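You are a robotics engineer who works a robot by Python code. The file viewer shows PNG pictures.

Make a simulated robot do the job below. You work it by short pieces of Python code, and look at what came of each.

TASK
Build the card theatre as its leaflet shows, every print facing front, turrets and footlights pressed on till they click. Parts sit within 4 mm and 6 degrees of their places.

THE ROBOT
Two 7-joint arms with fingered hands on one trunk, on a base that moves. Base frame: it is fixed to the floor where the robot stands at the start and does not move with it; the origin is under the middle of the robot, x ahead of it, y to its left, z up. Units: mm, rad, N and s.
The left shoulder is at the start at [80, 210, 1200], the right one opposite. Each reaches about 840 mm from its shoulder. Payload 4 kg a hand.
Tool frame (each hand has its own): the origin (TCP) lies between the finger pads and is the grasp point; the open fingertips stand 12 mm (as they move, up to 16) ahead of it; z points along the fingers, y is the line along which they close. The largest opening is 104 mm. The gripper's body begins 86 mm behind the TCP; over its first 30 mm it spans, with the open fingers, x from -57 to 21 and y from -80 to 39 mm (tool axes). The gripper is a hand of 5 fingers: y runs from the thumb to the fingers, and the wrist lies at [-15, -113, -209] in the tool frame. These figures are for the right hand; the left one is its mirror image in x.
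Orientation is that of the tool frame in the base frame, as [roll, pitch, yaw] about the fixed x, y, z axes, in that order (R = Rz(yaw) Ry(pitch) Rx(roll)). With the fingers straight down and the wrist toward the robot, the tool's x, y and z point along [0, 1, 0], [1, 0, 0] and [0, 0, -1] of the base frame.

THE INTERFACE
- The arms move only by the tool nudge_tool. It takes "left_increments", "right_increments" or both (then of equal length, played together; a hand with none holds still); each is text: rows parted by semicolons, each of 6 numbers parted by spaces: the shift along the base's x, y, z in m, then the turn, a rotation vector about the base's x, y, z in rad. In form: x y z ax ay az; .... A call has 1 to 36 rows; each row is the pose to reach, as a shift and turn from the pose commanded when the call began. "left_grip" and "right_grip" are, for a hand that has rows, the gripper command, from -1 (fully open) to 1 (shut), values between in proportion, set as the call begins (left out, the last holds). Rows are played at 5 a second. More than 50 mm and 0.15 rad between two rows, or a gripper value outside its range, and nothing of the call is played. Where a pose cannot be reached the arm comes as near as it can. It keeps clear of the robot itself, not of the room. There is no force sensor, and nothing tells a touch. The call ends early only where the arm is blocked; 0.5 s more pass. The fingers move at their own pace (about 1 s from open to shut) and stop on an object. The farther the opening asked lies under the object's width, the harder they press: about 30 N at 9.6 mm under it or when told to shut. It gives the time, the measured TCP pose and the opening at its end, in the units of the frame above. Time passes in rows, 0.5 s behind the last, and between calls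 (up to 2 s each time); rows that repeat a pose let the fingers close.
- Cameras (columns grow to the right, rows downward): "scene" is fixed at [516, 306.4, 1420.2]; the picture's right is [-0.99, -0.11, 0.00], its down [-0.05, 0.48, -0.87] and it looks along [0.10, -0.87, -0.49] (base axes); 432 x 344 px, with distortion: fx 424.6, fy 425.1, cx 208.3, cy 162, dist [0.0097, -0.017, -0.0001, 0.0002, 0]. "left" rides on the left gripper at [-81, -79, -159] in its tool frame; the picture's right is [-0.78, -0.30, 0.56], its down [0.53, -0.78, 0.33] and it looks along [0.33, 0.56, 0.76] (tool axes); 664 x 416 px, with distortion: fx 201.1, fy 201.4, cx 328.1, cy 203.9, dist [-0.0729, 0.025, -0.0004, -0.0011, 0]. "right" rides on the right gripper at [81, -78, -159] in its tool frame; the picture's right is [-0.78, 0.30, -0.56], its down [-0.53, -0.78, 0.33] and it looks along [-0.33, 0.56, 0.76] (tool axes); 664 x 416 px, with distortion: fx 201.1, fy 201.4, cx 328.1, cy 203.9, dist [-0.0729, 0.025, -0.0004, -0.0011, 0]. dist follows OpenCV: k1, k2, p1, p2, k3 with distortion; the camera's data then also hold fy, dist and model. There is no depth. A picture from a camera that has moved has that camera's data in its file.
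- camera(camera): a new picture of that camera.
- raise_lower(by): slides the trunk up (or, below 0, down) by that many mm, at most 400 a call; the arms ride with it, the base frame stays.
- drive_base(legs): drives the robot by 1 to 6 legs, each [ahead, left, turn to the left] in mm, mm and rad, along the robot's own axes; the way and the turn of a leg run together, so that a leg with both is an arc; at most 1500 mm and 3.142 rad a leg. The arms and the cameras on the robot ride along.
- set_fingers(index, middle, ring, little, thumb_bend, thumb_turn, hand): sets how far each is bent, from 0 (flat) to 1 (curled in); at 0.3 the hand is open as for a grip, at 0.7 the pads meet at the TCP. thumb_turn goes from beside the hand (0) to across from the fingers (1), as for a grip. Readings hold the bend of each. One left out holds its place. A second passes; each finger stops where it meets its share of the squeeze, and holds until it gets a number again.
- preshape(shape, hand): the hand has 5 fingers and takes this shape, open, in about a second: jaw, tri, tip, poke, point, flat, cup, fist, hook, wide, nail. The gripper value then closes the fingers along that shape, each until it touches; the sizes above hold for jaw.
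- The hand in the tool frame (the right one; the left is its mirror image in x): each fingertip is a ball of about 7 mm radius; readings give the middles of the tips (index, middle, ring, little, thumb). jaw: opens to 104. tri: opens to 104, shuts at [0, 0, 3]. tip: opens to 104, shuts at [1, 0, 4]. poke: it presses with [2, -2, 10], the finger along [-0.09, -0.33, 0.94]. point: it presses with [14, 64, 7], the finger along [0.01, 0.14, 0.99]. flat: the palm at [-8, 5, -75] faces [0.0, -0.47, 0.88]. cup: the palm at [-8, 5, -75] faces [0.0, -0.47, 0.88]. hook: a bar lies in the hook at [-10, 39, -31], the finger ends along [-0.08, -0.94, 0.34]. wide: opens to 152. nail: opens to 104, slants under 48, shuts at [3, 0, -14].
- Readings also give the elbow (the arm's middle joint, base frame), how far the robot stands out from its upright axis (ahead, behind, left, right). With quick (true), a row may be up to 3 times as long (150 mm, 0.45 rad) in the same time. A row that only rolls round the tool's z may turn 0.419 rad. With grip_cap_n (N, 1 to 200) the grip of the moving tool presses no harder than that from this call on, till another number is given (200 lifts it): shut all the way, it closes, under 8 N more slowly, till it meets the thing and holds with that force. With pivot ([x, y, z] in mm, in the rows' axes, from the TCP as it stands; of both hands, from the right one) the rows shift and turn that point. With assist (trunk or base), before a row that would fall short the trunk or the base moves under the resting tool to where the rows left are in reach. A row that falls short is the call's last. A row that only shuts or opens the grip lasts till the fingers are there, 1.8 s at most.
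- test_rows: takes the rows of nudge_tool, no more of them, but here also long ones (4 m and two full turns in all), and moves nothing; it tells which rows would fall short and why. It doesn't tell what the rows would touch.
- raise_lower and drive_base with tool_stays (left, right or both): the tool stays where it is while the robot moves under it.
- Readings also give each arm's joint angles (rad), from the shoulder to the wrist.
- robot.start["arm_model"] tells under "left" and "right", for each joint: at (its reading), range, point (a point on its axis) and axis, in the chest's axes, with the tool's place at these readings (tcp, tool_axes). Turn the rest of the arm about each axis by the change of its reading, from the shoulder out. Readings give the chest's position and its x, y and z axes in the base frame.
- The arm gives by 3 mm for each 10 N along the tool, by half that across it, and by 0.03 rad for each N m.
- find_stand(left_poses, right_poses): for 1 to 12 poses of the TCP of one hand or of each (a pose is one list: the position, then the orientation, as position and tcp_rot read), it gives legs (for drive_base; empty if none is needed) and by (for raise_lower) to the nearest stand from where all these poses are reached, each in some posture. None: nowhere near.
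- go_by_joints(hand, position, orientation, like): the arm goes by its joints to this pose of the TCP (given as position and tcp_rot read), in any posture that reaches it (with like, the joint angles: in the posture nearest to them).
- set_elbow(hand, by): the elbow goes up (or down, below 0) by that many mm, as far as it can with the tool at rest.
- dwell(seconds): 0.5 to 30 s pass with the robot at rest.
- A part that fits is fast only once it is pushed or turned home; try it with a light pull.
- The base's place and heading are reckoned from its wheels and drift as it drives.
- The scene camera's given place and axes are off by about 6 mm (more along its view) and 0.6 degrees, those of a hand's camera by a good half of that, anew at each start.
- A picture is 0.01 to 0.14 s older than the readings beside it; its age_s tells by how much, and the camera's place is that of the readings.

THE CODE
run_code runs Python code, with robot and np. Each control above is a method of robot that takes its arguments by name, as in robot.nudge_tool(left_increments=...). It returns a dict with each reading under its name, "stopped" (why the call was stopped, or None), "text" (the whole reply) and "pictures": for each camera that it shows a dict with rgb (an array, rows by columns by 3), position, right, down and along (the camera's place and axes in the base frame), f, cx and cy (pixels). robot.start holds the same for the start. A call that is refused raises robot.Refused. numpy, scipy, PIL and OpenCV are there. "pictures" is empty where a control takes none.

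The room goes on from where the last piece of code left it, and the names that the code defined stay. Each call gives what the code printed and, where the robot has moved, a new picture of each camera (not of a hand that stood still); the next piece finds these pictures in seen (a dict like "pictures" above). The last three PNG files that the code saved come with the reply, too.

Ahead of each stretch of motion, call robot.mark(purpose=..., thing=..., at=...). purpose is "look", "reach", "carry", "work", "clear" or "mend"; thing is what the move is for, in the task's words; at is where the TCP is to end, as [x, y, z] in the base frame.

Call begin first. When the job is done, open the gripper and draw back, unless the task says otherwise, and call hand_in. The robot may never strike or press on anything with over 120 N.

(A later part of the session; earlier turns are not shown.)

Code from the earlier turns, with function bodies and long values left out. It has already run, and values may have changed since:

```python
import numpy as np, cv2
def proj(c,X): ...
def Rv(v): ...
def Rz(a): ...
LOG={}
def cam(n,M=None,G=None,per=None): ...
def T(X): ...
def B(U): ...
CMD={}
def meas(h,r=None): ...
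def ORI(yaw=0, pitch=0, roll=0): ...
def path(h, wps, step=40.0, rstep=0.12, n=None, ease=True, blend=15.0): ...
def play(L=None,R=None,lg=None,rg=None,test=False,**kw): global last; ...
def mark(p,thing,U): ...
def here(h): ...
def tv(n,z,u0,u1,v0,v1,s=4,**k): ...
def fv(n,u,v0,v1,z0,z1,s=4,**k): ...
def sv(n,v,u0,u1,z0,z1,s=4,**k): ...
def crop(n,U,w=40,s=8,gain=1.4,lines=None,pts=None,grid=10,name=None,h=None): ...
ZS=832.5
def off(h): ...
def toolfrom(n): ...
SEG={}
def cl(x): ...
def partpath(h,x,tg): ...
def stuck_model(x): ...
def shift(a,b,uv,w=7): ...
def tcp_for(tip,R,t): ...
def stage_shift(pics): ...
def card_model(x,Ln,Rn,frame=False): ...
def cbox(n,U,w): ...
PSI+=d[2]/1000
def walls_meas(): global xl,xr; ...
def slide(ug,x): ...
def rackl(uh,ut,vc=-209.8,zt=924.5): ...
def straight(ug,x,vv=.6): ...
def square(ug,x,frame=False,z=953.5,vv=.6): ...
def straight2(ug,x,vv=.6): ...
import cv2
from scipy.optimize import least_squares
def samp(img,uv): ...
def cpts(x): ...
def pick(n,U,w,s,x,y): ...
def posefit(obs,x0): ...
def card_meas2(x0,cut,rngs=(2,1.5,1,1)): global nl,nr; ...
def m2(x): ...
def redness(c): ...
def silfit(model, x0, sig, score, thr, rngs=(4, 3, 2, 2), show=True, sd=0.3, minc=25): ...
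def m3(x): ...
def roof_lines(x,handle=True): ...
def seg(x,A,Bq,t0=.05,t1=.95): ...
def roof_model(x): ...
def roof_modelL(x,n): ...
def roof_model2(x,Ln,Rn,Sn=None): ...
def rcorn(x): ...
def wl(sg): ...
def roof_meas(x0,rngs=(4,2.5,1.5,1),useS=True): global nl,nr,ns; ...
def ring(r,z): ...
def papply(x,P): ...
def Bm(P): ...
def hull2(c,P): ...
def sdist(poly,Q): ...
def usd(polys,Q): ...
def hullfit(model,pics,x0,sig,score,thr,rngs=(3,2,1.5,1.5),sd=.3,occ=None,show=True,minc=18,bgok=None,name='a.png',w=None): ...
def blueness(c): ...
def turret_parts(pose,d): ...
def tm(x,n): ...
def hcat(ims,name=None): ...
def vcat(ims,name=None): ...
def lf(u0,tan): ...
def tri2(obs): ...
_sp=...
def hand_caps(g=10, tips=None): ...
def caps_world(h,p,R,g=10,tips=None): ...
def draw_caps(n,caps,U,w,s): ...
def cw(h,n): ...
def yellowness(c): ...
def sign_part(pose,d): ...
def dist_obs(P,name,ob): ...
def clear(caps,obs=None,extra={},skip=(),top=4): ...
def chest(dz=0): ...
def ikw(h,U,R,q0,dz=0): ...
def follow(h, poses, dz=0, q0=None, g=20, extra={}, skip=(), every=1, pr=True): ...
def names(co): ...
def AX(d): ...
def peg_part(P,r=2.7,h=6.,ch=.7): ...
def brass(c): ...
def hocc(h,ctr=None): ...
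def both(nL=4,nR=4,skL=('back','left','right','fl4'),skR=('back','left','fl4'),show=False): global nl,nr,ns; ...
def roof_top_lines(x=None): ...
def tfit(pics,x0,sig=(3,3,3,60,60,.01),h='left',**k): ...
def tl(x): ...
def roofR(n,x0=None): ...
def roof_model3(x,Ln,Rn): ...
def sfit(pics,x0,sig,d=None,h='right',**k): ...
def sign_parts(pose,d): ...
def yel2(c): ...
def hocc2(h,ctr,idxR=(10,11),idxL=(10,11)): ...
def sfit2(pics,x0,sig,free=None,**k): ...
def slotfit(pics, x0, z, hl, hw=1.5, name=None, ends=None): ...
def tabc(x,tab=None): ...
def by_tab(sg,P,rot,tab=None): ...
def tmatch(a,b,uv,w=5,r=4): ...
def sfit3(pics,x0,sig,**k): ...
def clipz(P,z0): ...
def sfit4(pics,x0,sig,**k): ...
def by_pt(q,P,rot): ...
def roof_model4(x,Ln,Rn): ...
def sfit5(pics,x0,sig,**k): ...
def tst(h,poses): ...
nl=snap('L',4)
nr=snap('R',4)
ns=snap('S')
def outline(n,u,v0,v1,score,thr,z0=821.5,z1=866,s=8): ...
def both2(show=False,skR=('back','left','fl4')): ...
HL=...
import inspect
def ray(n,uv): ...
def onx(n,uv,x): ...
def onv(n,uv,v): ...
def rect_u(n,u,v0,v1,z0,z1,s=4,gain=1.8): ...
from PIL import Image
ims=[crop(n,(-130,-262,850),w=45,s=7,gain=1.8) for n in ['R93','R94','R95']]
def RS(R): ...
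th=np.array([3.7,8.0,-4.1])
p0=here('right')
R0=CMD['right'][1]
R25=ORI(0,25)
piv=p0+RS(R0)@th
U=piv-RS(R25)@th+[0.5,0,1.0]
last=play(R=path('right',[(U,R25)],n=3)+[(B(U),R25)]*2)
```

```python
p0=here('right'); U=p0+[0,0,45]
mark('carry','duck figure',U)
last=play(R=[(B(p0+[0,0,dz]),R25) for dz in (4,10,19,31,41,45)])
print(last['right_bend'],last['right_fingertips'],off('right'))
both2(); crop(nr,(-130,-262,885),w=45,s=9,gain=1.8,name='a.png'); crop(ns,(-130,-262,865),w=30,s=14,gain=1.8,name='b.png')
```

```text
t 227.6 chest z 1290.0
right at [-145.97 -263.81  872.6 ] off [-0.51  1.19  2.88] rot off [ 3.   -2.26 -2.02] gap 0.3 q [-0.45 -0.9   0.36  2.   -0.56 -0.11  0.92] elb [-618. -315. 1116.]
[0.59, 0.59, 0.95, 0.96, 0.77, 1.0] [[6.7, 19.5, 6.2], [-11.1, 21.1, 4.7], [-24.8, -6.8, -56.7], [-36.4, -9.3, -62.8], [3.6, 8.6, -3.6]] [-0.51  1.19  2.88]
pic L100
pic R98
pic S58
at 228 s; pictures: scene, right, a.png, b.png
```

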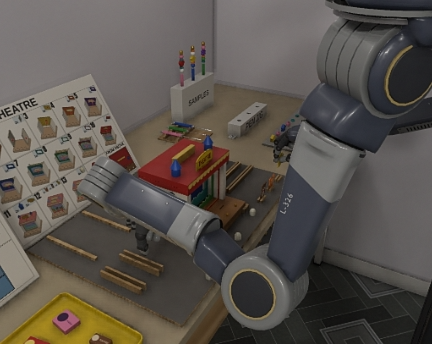

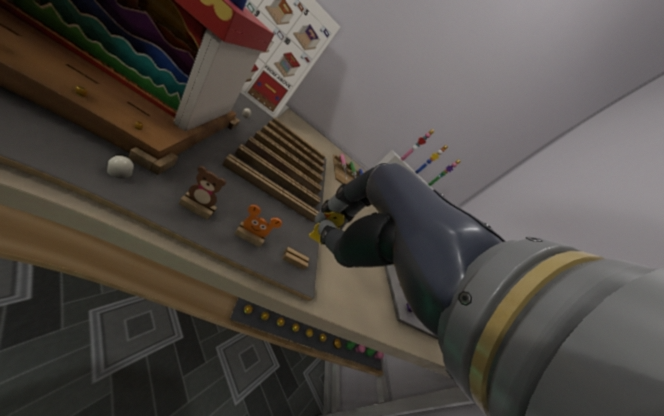

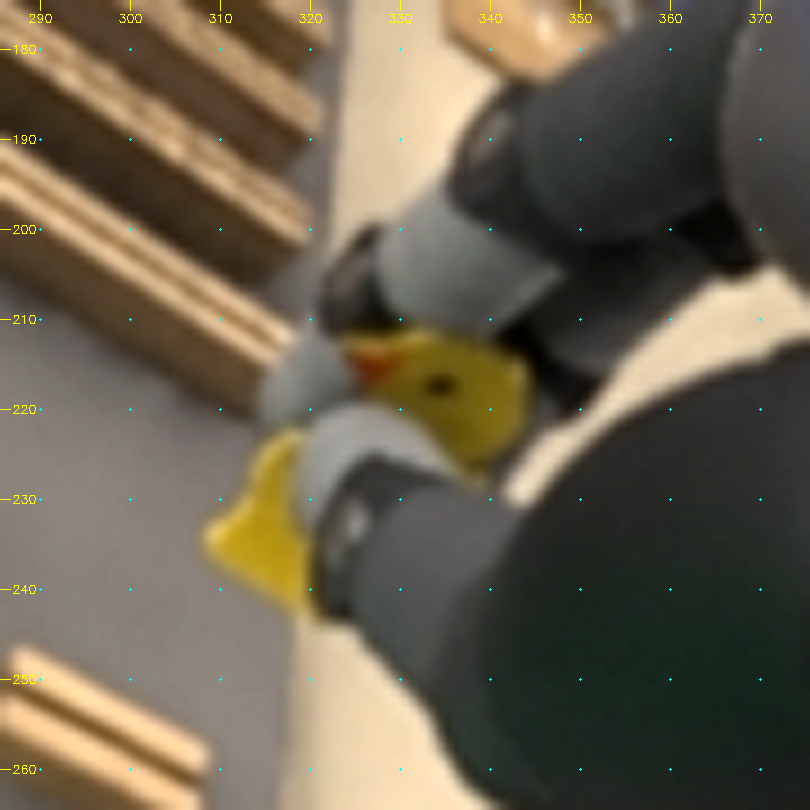

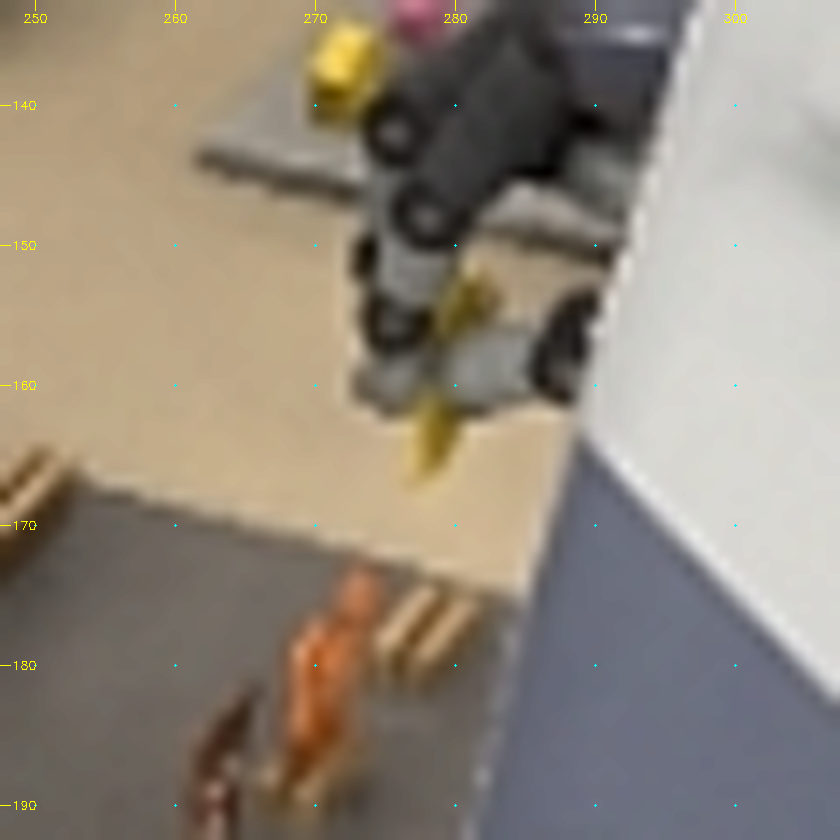

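```python
U=np.array([-112,46.5,858.])
P=path('right',[((-146,-235,884),R25),((-140,-120,884),R25),((-128,15,868),R25),(U,R25)],step=38)
for p,R in P[::2]+P[-1:]: print(T(p).round(0),clear(caps_world('right',T(p)+[-1,1.5,2.5],R,10,np.array(last['right_fingertips'])),top=2))
mark('carry','duck figure',U)
last=play(R=P)
print(last['right_bend'],last['right_fingertips'],off('right'))
both2(show=True); crop(nr,(-95,46,850),w=60,s=7,gain=1.8,name='a.png'); crop(nl,(-90,46,880),w=90,s=5,gain=1.8,name='b.png')
```

```text
[-146. -248.  878.] [(64.5, 'mat', 'i1'), (147.4, 'stage', 'i1')]
[-143. -174.  884.] [(70.7, 'mat', 'i1'), (84.8, 'stage', 'i1')]
[-138.  -99.  882.] [(43.8, 'wallR', 'i1'), (46.2, 'roof', 'i2')]
[-132.  -25.  873.] [(38.1, 'stage', 'i1'), (41.6, 'roof', 'm2')]
[-118.   35.  862.] [(26.9, 'stage', 'i1'), (33.3, 'body', 'm1')]
[-112.   47.  858.] [(23.0, 'wallL', 'i1'), (23.3, 'stage', 'i1')]
t 230.2 chest z 1289.1
right at [-113.68   47.56  858.  ] off [-1.68  1.06  0.  ] rot off [-1.   -2.26  1.99] gap 0.3 q [ 0.48 -0.5  -1.16  1.61 -1.49 -0.74  1.26] elb [-537. -158. 1032.]
[0.6, 0.61, 0.95, 0.96, 0.76, 1.0] [[6.0, 19.1, 4.5], [-10.2, 18.7, 3.2], [-24.8, -6.8, -56.7], [-36.4, -9.3, -62.8], [2.8, 7.6, -4.6]] [-1.68  1.06  0.  ]
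pic L101
pic R99
pic S59
L101 per [ 0.39 -0.69 -0.5   1.21  1.04 -0.56] fl1:2/1.3 fl2:2/0.8 peg1:2/0.5 front:7/0.3 left:2/0.5 fs0:2/0.5 fe0-1:1/0.4 fe01:1/0.5 fs1:2/0.3 fe1-1:1/0.3 fe11:1/0.2
R99 per [ 0.78  0.57  0.48 -0.69  1.45 -0.72] fl1:2/1.0 fl2:2/0.4 fl3:2/0.3 peg1:2/0.1 front:1/0.4 fs1:1/0.1 fe11:1/0.4
at 230 s; pictures: scene, right, a.png, b.png
```

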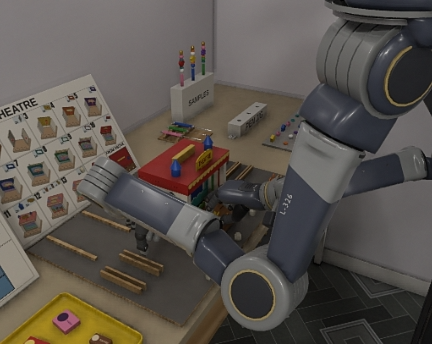

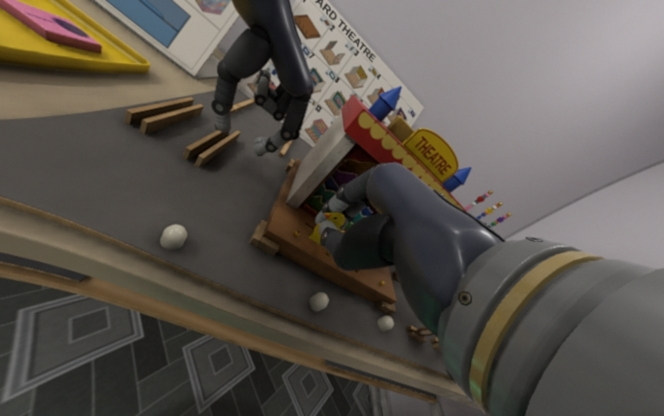

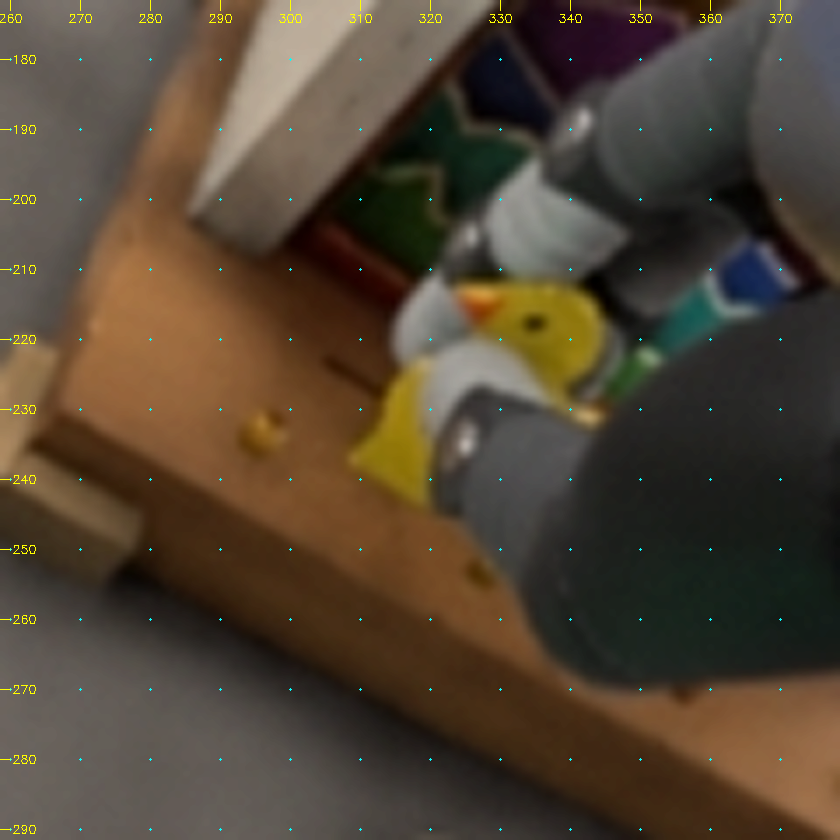

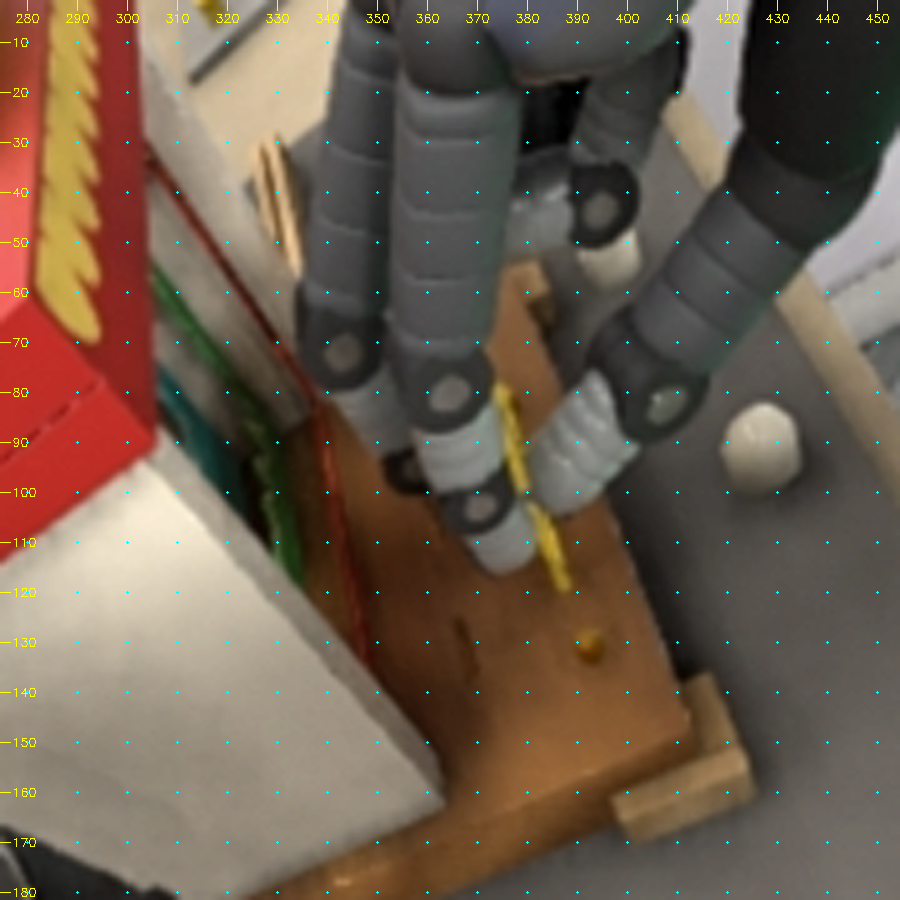

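```python
pT,RT=toolfrom(nr); pS=T(pT); Rs=RS(RT); print(pS)
def totool(P): return (Rs.T@(np.array(P)-pS)).round(1)
for nm,a,b in [('iPIP',(364.3,80.3),(341,190)),('iDIP',(369.3,103),(325,206))]:
    X=tri2([(nl,np.array(a)),(nr,np.array(b,float))]); print(nm,totool(X))
for nm,a,x in [('mPIP',(342.8,72),-2),('mDIP',(356.5,95.5),-3),('iPIP',(364.3,80.3),15),('iDIP',(369.3,103),13.5),('itip',(375,109),6),('imcp',(365,5),8),('mmcp',(351,0),-10),('thIP',(407,82),11),('thtip',(388,98),3),('rPIP',(394.5,43),-17)]:
    o,d=ray(nl,a); o2=RT.T@(o-pT); d2=RT.T@d; q=o2+d2*(x-o2[0])/d2[0]; print(nm,q.round(1),T(pT+RT@q).round(1))
print(T(cam(nl)['position']))
print(HL if isinstance(HL,dict) else np.shape(HL))
ims=[rect_u(n,-133.3,v-28,v+28,808,868,s=10,gain=1.5) for n,v in (('R93',-265.3),('R92',-265.3))]
Image.fromarray(np.hstack(ims)).save('a.png')
```

```text
[-113.66   46.18  858.04]
[-96.4  64.2 903.8] [-0.5 -0.5 -0.7  0.3]
iPIP [ 17.9  35.1 -34.2]
[-90.7  61.4 878.4] [ 0.2  0.2  0.3 -0.1]
iDIP [15.1 29.5 -8.7]
mPIP [ -2.   50.3 -32.4] [-81.9  44.3 908.7]
mDIP [-3.  38.9 -6.1] [-81.   43.3 880. ]
iPIP [ 15.   34.2 -31.8] [-96.2  61.3 901.3]
iDIP [13.5 29.3 -7.6] [-90.4  59.7 877.3]
itip [ 6.  21.8  6.5] [-91.2  52.2 861.4]
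imcp [  8.   32.3 -78.7] [-117.8   54.4  943. ]
mmcp [-10.   39.1 -77.1] [-111.    36.4  944.5]
thIP [ 11.   -4.5 -20.5] [-126.4   57.2  874.7]
thtip [ 3.   8.6 -1.4] [-106.4   49.2  863. ]
rPIP [-17.    2.  -40.2] [-128.9   29.3  895.3]
[-115.02  225.35 1007.73]
(3, 5, 3)
at 230 s; pictures: a.png
```

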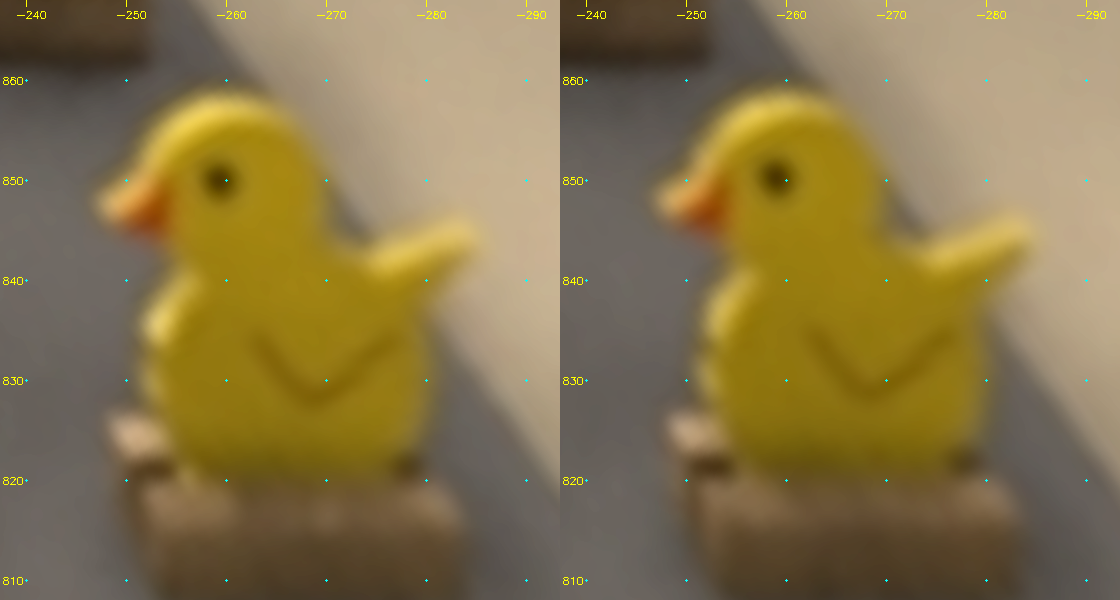

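```python
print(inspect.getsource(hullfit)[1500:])
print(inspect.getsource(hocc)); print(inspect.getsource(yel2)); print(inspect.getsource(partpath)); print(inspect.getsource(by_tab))
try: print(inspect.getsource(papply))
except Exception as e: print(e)
crop(nl,(-99,48,862),w=28,s=16,gain=1.8,name='b.png',grid=5); crop(nr,(-99,48,858),w=26,s=16,gain=1.8,name='a.png',grid=5)
```

```text
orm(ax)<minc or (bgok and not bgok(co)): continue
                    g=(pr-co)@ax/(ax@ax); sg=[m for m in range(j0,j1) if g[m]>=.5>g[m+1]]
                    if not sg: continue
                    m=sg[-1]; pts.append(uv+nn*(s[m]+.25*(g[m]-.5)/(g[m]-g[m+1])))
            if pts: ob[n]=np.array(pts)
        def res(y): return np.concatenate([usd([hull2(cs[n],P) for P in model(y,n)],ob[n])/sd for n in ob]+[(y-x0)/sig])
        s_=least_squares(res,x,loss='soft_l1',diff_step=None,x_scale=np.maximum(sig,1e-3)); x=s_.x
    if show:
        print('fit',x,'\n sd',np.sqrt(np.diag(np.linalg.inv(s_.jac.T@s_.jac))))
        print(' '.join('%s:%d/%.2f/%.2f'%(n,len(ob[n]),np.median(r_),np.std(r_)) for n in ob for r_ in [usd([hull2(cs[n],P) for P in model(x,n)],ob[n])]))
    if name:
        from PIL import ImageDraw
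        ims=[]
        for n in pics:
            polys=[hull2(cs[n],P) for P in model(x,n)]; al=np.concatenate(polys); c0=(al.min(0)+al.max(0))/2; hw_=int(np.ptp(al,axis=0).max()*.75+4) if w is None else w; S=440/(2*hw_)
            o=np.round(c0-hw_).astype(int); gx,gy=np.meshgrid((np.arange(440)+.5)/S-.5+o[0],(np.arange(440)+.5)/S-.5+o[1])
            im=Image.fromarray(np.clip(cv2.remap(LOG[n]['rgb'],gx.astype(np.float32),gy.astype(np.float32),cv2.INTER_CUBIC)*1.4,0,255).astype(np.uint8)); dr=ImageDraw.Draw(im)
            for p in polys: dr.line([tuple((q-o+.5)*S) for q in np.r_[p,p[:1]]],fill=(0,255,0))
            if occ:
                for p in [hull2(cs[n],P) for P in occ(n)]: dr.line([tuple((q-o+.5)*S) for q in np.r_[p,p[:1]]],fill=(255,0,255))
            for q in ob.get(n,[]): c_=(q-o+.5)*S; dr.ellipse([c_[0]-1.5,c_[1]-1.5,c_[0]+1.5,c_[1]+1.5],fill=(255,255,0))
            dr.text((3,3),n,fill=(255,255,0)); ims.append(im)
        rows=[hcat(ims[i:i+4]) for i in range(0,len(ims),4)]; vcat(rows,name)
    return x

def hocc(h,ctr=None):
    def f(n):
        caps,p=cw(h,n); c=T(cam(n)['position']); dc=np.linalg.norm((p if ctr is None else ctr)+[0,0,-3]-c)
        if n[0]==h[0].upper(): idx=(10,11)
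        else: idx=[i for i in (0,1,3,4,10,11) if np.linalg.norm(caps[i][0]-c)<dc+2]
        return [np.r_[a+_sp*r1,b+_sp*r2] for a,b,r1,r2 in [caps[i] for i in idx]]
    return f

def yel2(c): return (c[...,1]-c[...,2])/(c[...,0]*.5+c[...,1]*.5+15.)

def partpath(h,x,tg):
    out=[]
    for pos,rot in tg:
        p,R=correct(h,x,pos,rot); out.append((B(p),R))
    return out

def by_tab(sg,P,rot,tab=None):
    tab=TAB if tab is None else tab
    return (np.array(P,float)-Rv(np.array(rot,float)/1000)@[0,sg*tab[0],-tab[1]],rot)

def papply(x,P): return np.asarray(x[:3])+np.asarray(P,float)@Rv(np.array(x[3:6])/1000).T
at 230 s; pictures: b.png, a.png
```

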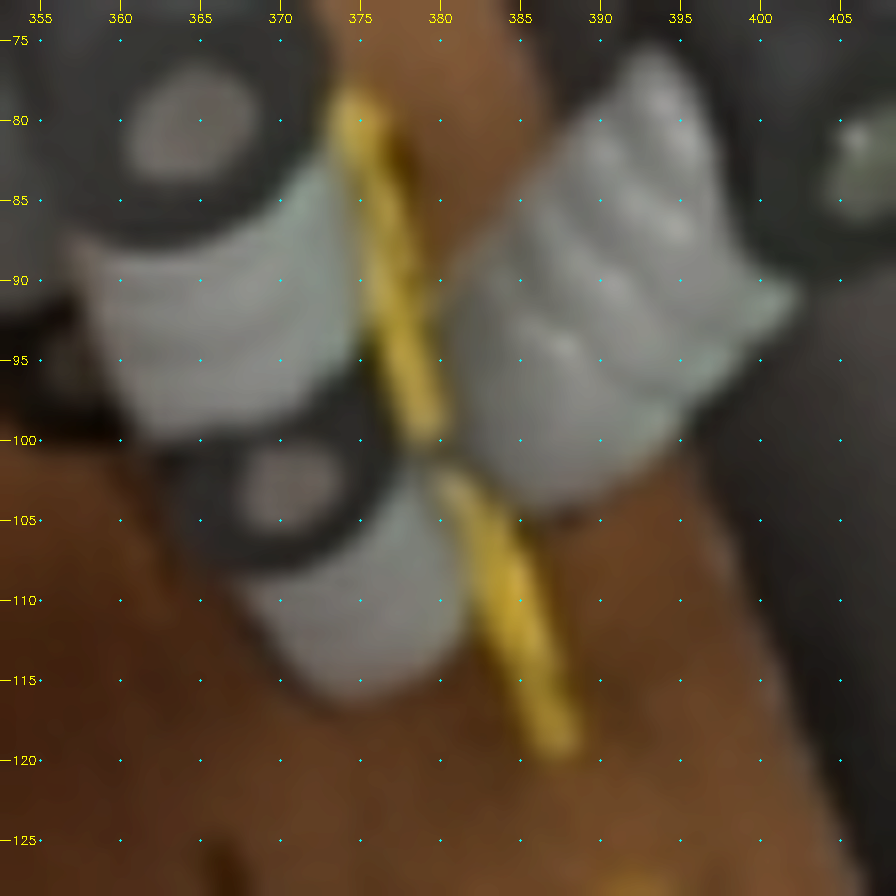

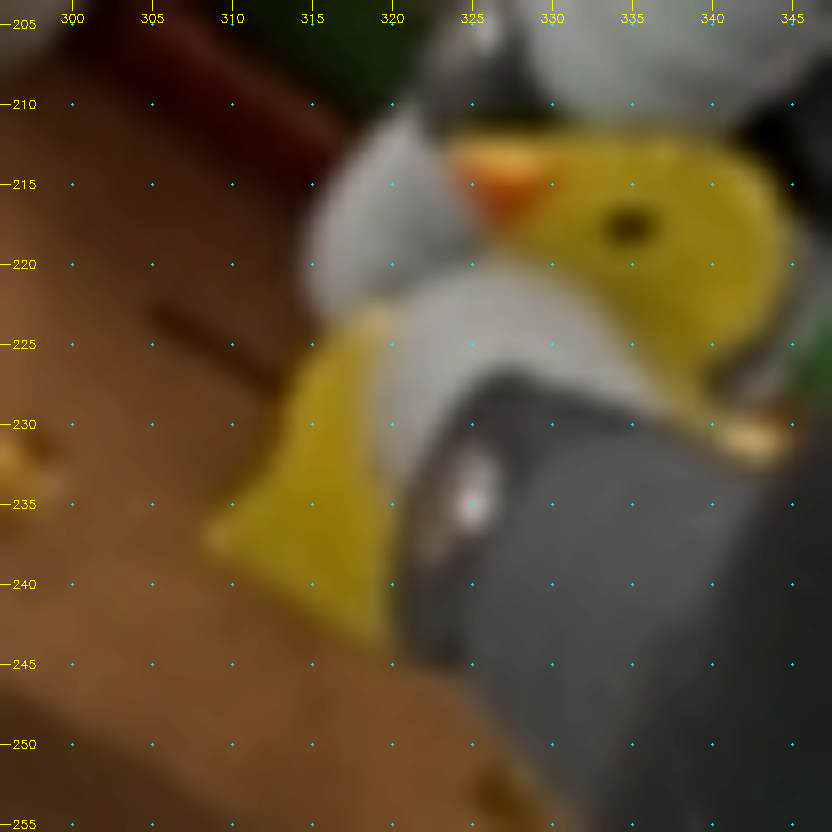

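```python
def ell(cv,cz,a,b,k=20): t=np.linspace(0,2*np.pi,k,endpoint=False); return np.c_[cv+a*np.cos(t),cz+b*np.sin(t)]
def plate(P2,t=2.): P2=np.array(P2,float); return np.r_[np.c_[np.full(len(P2),-t/2),P2],np.c_[np.full(len(P2),t/2),P2]]
FIG={'duck':[ell(5,37,8.7,8.7),ell(0,19,13.7,12),[(-10,0),(10,0),(10,12),(-10,12)],[(11,33),(18,35.7),(11,39)],[(-8,28),(-13,25),(-19,32.5)]]}
def figmodel(nm):
    return lambda x,n=None:[papply(x,plate(P)) for P in FIG[nm]]
def ptfit(obs,x0,sig,lines=()):
    x0=np.array(x0,float); sig=np.array(sig,float)
    def f(x):
        r=[(proj(cam(n),B(papply(x,P)))-np.array(uv))/s for n,P,uv,s in obs]
        for n,A,Bq,uv,s in lines:
            a=proj(cam(n),B(papply(x,A))); b=proj(cam(n),B(papply(x,Bq))); d=(b-a)/np.linalg.norm(b-a); r.append([((np.array(uv)-a)@[d[1],-d[0]])/s])
        return np.concatenate(r+[(x-x0)/sig])
    s=least_squares(f,x0,x_scale=sig); print('x',s.x.round(1),'\nsd',np.sqrt(np.diag(np.linalg.inv(s.jac.T@s.jac))).round(1),'\nres',s.fun.round(1)); return s.x
xd=ptfit([(nr,(-1,6.7,38.6),(334.7,217.7),.5),(nr,(0,10,0),(308.5,237.3),.5),(nr,(0,17.5,35.7),(323.3,213),1),(nl,(0,10,0),(387.4,119.5),.5),(nl,(0,17.5,35.7),(379.3,100.3),1)],[-97,44,840,0,0,0],[10,10,10,200,200,200],
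   lines=[(nr,(-1,10,0),(-1,-10,0),(319,244),.5),(nl,(0,0,44),(0,0,42),(374.4,78.5),.7)])
def occ_thumb(n):
    if n[0]!='R': return []
    pT,RT=toolfrom(n); st=LOG[n]['state']; t=np.array(st['right_fingertips'][4]); f=lambda q:T(pT+RT@np.array(q,float))
    return [np.r_[f(t)+_sp*8.5,f(t+[1,-13,-17])+_sp*11],np.r_[f(t+[1,-13,-17])+_sp*11,f([0,-30,-62])+_sp*18]]
xd2=hullfit(figmodel('duck'),[nl,nr],xd,[2,2,2,60,60,60],yel2,.55,rngs=(1.5,1.2,1),occ=occ_thumb,w=28)
```

```text
x [ -98.9   42.5  840.7  -26.2  -72.7 -123.6] 
sd [ 0.6  0.5  0.4 15.7 13.4 42.8] 
res [-1.3  1.2  1.3 -1.6  0.3 -0.1  1.2 -0.2 -0.4 -0.4  0.1  0.9 -0.2 -0.1  0.1 -0.1 -0.4 -0.6]
fit [-99.21  44.05 841.15   5.8  -59.54  57.91] 
 sd [ 0.33  0.34  0.21 10.28  7.69 30.1 ]
L101:1/-0.00/0.00 R99:40/-0.03/0.36
at 230 s; pictures: a.png
```

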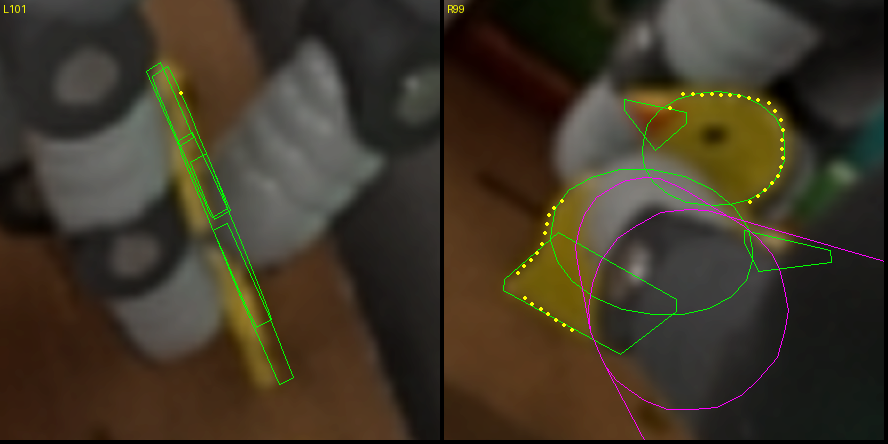

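```python
def edgepts(n,A,Bq,k,rng=2.,ch=None):
    # subpixel edge between A and Bq (pixels): returns points
    img=LOG[n]['rgb']; A=np.array(A,float); Bq=np.array(Bq,float); d=(Bq-A)/np.linalg.norm(Bq-A); nn=np.array([d[1],-d[0]]); out=[]
    for t in np.linspace(0,1,k):
        uv=A+(Bq-A)*t; s=np.arange(-rng,rng+.01,.1); pr=samp(img,uv+s[:,None]*nn); ax=pr[0]-pr[-1]; g=(pr-pr[-1])@ax/(ax@ax)
        m=[i for i in range(len(s)-1) if g[i]>=.5>g[i+1]]
        if m: m=m[len(m)//2]; out.append(uv+nn*(s[m]+.1*(g[m]-.5)/(g[m]-g[m+1])))
    return np.array(out)
E=edgepts(nr,(310,239.4),(318,243.8),9); print(E.round(2),np.polyfit(E[:,0],E[:,1],1))
a=proj(cam(nr),B([-99,52,840.5])); b=proj(cam(nr),B([-99,40,840.5])); print('level slope',(b-a)[1]/(b-a)[0])
for nm,dv in (('yaw+100',[1.2,0,0]),('roll+100',[0,0,-1.2])):
    b2=proj(cam(nr),B(np.array([-99,40,840.5])+dv)); print(nm,(b2-a)[1]/(b2-a)[0])
print({k:np.round(np.array(v[:2] if not isinstance(v,dict) else 0),1).tolist() for k,v in SEG.items() if k.startswith('f')})
```

```text
[[310.39 238.69]
 [311.35 239.32]
 [312.37 239.82]
 [313.37 240.37]
 [314.33 241.  ]
 [315.26 241.67]
 [316.21 242.32]
 [317.21 242.87]
 [318.19 243.46]] [ 0.62 46.83]
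level slope 0.5926353043689827
yaw+100 0.4991767950354384
roll+100 0.7129814862715651
{'front': [[-111.5, -70.0, 832.8], [-111.5, 70.0, 832.8]], 'fs-1': [[-71.8, -53.8, 832.8], [-71.8, -37.8, 832.8]], 'fe-1-1': [[-72.3, -56.2, 832.8], [-71.3, -56.2, 832.8]], 'fe-11': [[-72.3, -35.4, 832.8], [-71.3, -35.4, 832.8]], 'fs0': [[-71.8, -8.0, 832.8], [-71.8, 8.0, 832.8]], 'fe0-1': [[-72.3, -10.4, 832.8], [-71.3, -10.4, 832.8]], 'fe01': [[-72.3, 10.4, 832.8], [-71.3, 10.4, 832.8]], 'fs1': [[-71.8, 37.8, 832.8], [-71.8, 53.8, 832.8]], 'fe1-1': [[-72.3, 35.4, 832.8], [-71.3, 35.4, 832.8]], 'fe11': [[-72.3, 56.2, 832.8], [-71.3, 56.2, 832.8]]}
at 230 s; pictures: none, as the robot has not moved
```

```python
xd=np.array([-98.3,42.4,840.7,-20,-70,-60.])
P=partpath('right',xd,[((-92,43,841),(-30,-70,-40)),((-82,43.6,840),(-50,-70,-15)),((-74,44,837.5),(-60,-70,0)),((-71.8,44,836),(-60,-70,0))])
mark('carry','duck figure',T(P[-1][0]))
last=play(R=P)
print(last['right_fingertips'],off('right'))
both2(show=True); a=crop(nl,(-72,48,848),w=30,s=14,gain=2,grid=5); b=crop(nr,(-72,48,845),w=30,s=14,gain=2,grid=5)
Image.fromarray(np.hstack([a,b])).save('a.png'); crop(nl,(-70,46,900),w=70,s=6,gain=1.8,name='b.png')
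```

```text
t 231.3 chest z 1289.5
right at [-87.29  48.13 855.1 ] off [-1.53  0.22  1.99] rot off [-3.29  4.52 -2.82] gap 0.3 q [ 0.6  -0.45 -1.23  1.58 -1.38 -0.69  1.11] elb [-519. -147. 1024.]
[[6.0, 19.1, 4.5], [-10.2, 18.7, 3.2], [-24.8, -6.8, -56.7], [-36.4, -9.3, -62.8], [2.8, 7.6, -4.6]] [-1.53  0.22  1.99]
pic L102
pic R100
pic S60
L102 per [ 0.58 -0.49 -0.58  1.37  1.62 -0.08] fl1:2/1.2 fl2:2/0.6 peg1:2/0.6 front:6/0.4 left:3/0.3 fs-1:2/0.2 fe-1-1:1/0.0 fe-11:1/0.4 fe01:1/0.1 fs1:1/1.1 fe1-1:1/0.4
R100 per [ 0.8   0.66  0.85  0.03  0.99 -0.8 ] fl1:2/1.6 fl2:2/0.9 fl3:2/0.9 peg1:2/0.4 peg4:2/0.0 front:4/0.2 right:1/0.2 fe11:1/0.0
at 231 s; pictures: scene, right, a.png, b.png
```

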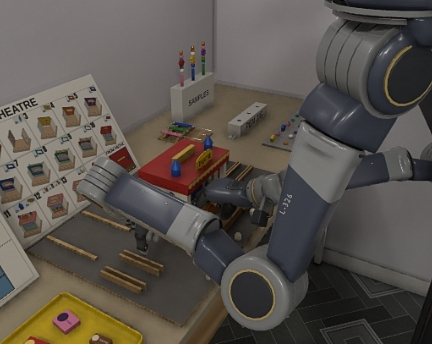

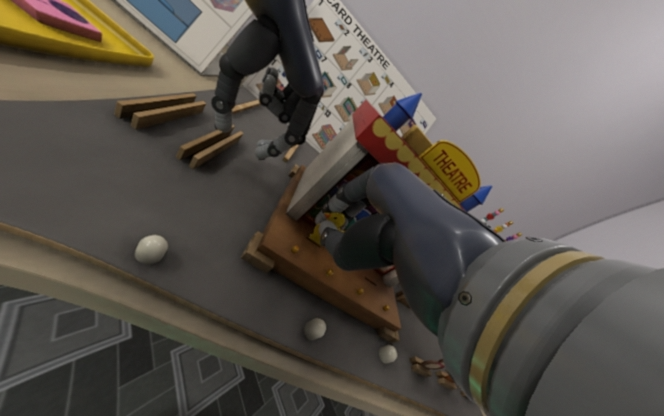

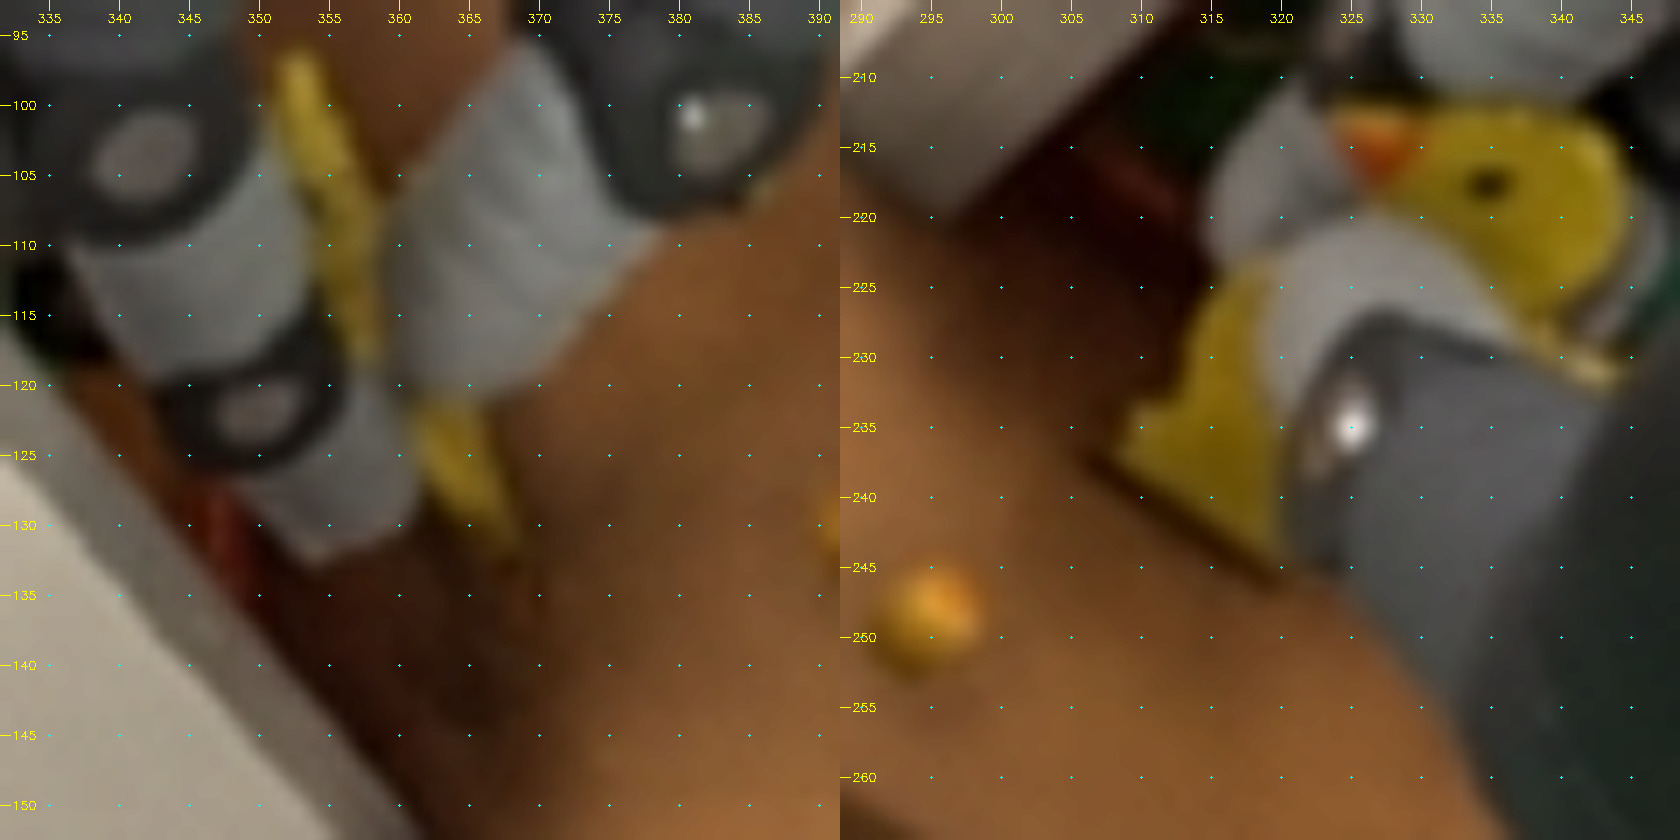

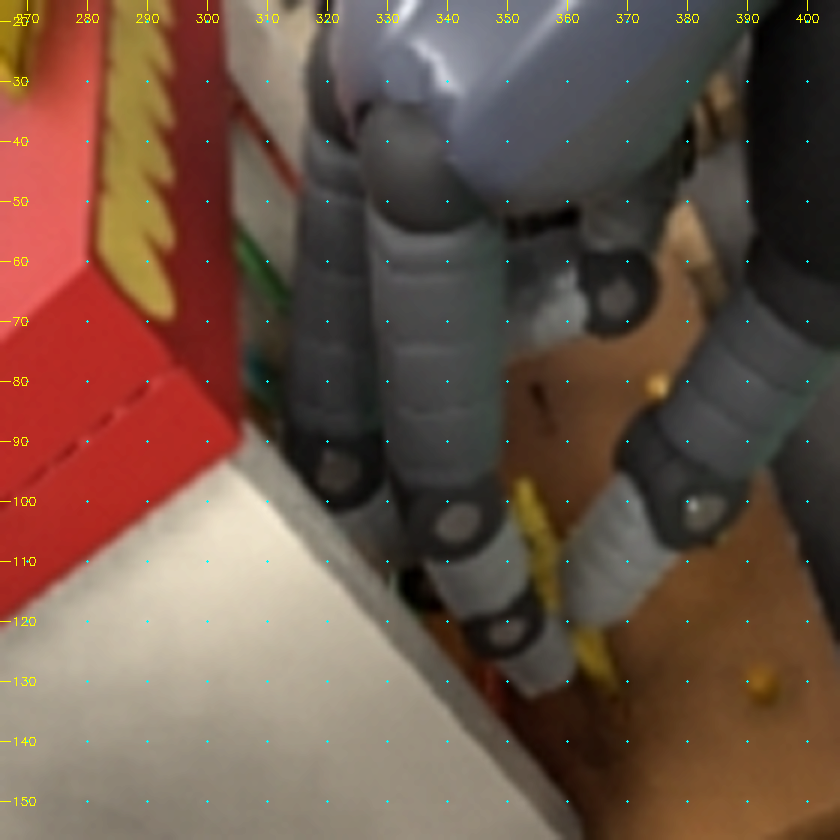

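```python
def slotl(v): 
    c=[(-73.2,v-10.4),(-73.2,v+10.4),(-70.4,v+10.4),(-70.4,v-10.4),(-73.2,v-10.4)]
    return [np.array([[a,b,ZS] for a,b in c])]
def zoom(n,U,w=12,s=32,gain=3,polys=(),gam=1.):
    uv=proj(cam(n),B(U)); o=np.round(uv-w).astype(int); N=2*w*s
    gx,gy=np.meshgrid((np.arange(N)+.5)/s-.5+o[0],(np.arange(N)+.5)/s-.5+o[1])
    im=cv2.remap(LOG[n]['rgb'],gx.astype(np.float32),gy.astype(np.float32),cv2.INTER_CUBIC).astype(float)
    im=np.clip(255*(im*gain/255).clip(0,1)**gam,0,255).astype(np.uint8).copy()
    f=lambda q:tuple(np.round((np.array(q)-o+.5)*s).astype(int).tolist())
    for x in range(o[0],o[0]+2*w):
        if x%2==0: cv2.putText(im,str(x),(f((x,0))[0]-12,12),0,.4,(255,255,0),1)
    for y in range(o[1],o[1]+2*w):
        if y%2==0:
            cv2.putText(im,str(y),(2,f((0,y))[1]+4),0,.4,(255,255,0),1)
            for x in range(o[0],o[0]+2*w):
                if x%2==0: cv2.circle(im,f((x,y)),1,(0,255,255),-1)
    for k,P in enumerate(polys):
        q=proj(cam(n),Bm(P))
        for a,b in zip(q[:-1],q[1:]): cv2.line(im,f(a),f(b),[(0,255,0),(255,0,255),(0,200,255)][k%3],1)
    return im
def tabl(x,w=10,h=6): return [papply(x,[(t,-w,0),(t,w,0),(t,w,h)]) for t in (-1,1)]
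def fk(x,R_old,p_old,n):
    # pose x measured with tool (p_old,R_old) -> pose with the tool of picture n
    p,R=toolfrom(n); D=RS(R)@RS(R_old).T; from scipy.spatial.transform import Rotation as Ro
    return np.r_[T(p)+D@(x[:3]-T(p_old)),Ro.from_matrix(D@Rv(x[3:6]/1000)).as_rotvec()*1000]
p99,R99_=toolfrom('R99'); x1=fk(xd,R99_,p99,nr); print(x1,papply(x1,(0,10,0)))
pl=slotl(45.8)+tabl(x1)
Image.fromarray(np.vstack([np.hstack([zoom(nl,(-72,50,835),polys=pl,s=28),zoom(nr,(-72,50,835),polys=pl,s=28)]),np.hstack([zoom(nl,(-72,50,835),s=28),zoom('L101',(-72,50,835),polys=pl[:1],s=28)])])).save('a.png')
```

```text
[-71.43  43.02 837.71 -62.34 -63.37  -3.84] [-71.37  53.   837.09]
at 231 s; pictures: a.png
```

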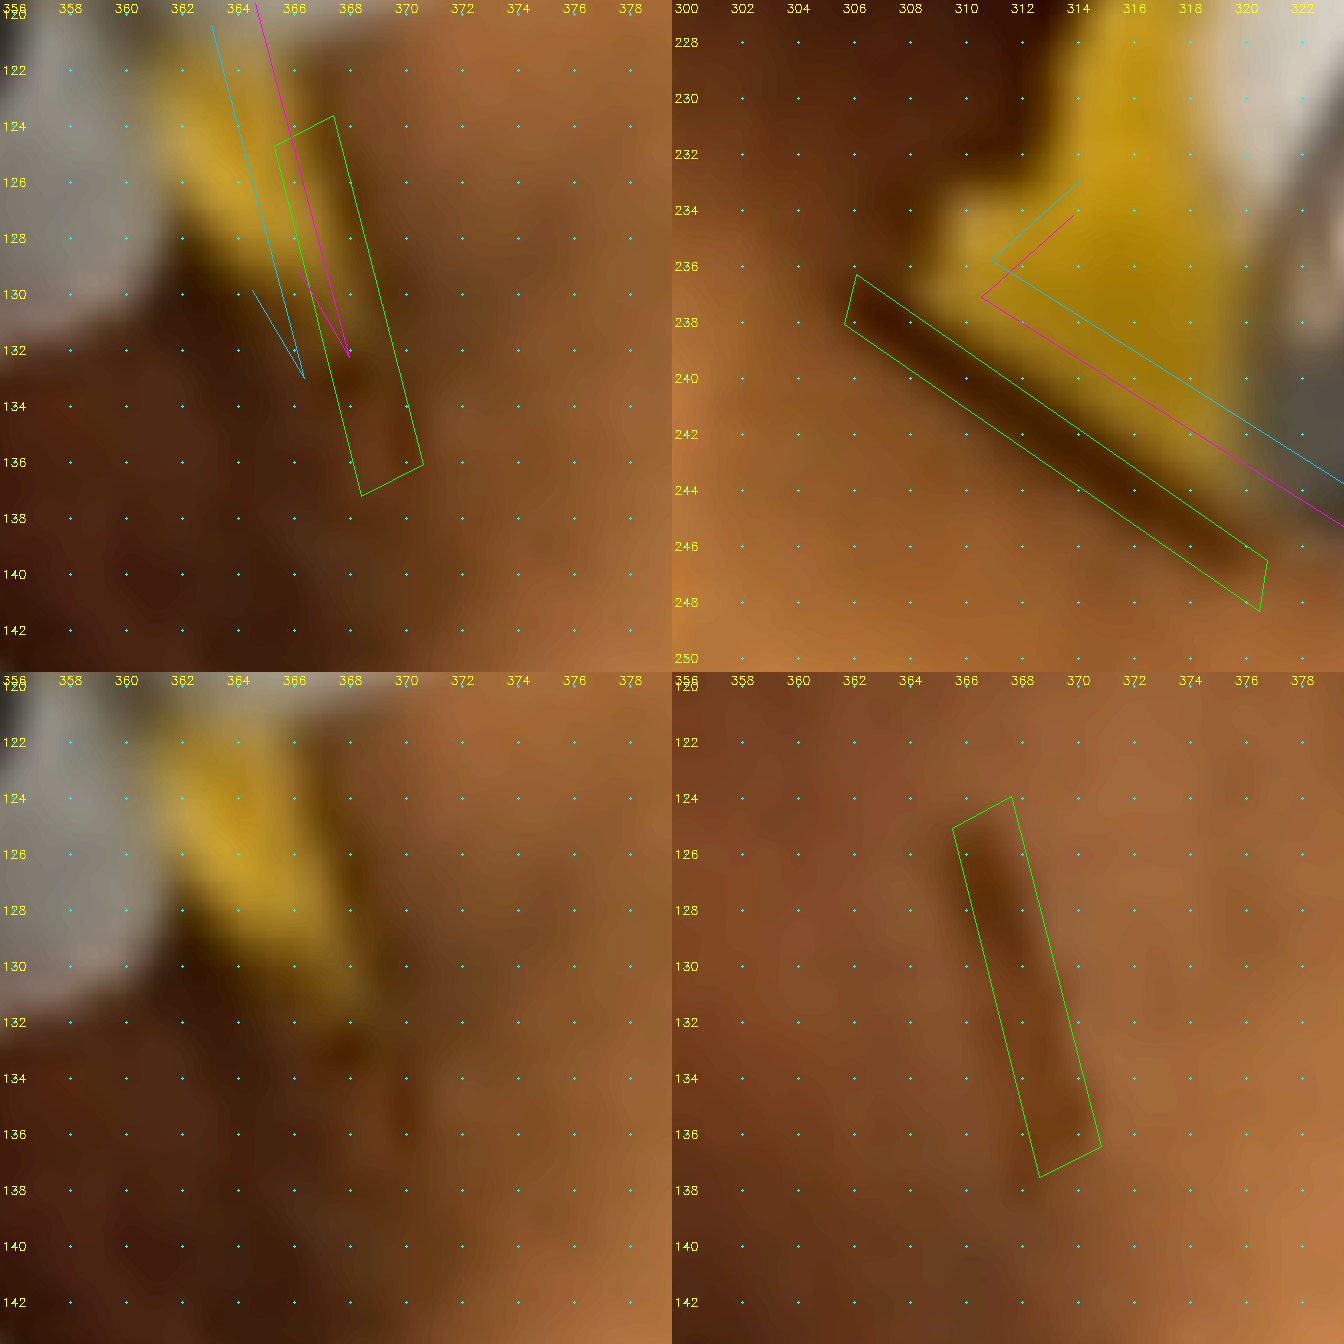

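```python
X=tri2([(nl,np.array((367.6,131.8))),(nr,np.array((308.6,237.5)))])
X=tri2([('L101',np.array((387.4,119.5))),('R99',np.array((308.6,237.5)))])
E=edgepts(nr,(310,239.4),(318,243.8),9,rng=1.5); print(E.round(2),np.polyfit(E[:,0],E[:,1],1))
a=proj(cam(nr),B([-72,54,836])); b=proj(cam(nr),B([-72,42,836])); print('level slope',(b-a)[1]/(b-a)[0])
for n in (nl,nr):
    J=np.array([proj(cam(n),B(np.array([-72,54,835.])+d))-proj(cam(n),B([-72,54,835.])) for d in np.eye(3)]); print(n,J.round(2).tolist(),proj(cam(n),B([-71.8,56.2,ZS])))
Image.fromarray(np.hstack([zoom('R99',(-98,50,841),s=24,gain=2),zoom('R100',(-72,50,836),s=24,gain=2),zoom('R98',T(toolfrom('R98')[0])+[15,4,-17],s=24,gain=2)])).save('a.png')
```

```text
[-72.7  53.6 836.5] [ 0.9  0.9  1.2 -0.3]
[-97.1  51.5 839. ] [ 0.4  0.4  0.6 -0.1]
[[310.46 238.57]
 [311.39 239.24]
 [312.39 239.79]
 [313.3  240.5 ]
 [314.23 241.19]
 [315.22 241.75]
 [316.11 242.5 ]
 [317.1  243.08]
 [318.05 243.72]] [ 0.68 26.93]
level slope 0.6978134255144567
L102 [[-0.79, 0.4], [0.16, 0.62], [-0.35, -0.52]] [369.5  136.65]
R100 [[0.15, -0.64], [-0.73, -0.51], [0.59, -0.49]] [305.86 237.19]
at 231 s; pictures: a.png
```

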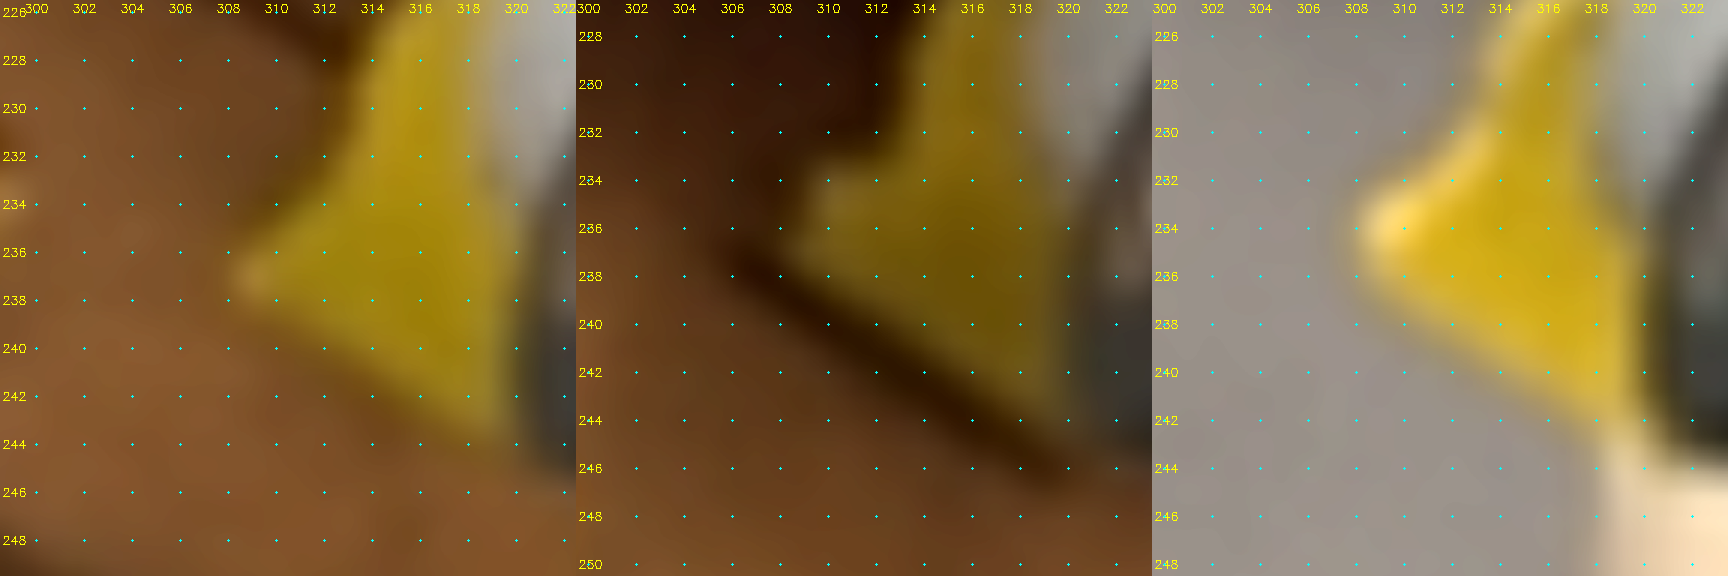

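```python
x1=np.array([-71.5,43.8,835.6,-55,-65,0.])
P=partpath('right',x1,[((-71.7,44.4,833.8),(-55,-65,0)),((-71.8,44.9,832.4),(-55,-65,0)),((-71.8,46.0,831.8),(-45,-65,0)),((-71.8,46.0,830.2),(-20,-65,0)),((-71.8,45.8,828.3),(0,-60,0))])
mark('carry','duck figure',T(P[-1][0]))
last=play(R=P)
print(last['right_fingertips'],off('right'))
both2(); 
pl=slotl(45.8)
Image.fromarray(np.hstack([zoom(nl,(-72,48,845),polys=pl,w=24,s=16,gain=2.5),zoom(nr,(-72,48,843),polys=pl,w=24,s=16,gain=2.5)])).save('a.png')
```

```text
t 232.7 chest z 1289.5
right at [-85.59  49.23 848.5 ] off [0.38 0.42 2.4 ] rot off [-5.18 -0.35 -0.29] gap 0.3 q [ 0.56 -0.44 -1.18  1.57 -1.37 -0.64  1.16] elb [-518. -152. 1025.]
[[6.0, 19.1, 4.5], [-10.2, 18.7, 3.2], [-24.8, -6.8, -56.7], [-36.4, -9.3, -62.8], [2.4, 9.5, -5.0]] [0.38 0.42 2.4 ]
pic L103
pic R101
pic S61
at 233 s; pictures: scene, right, a.png
```

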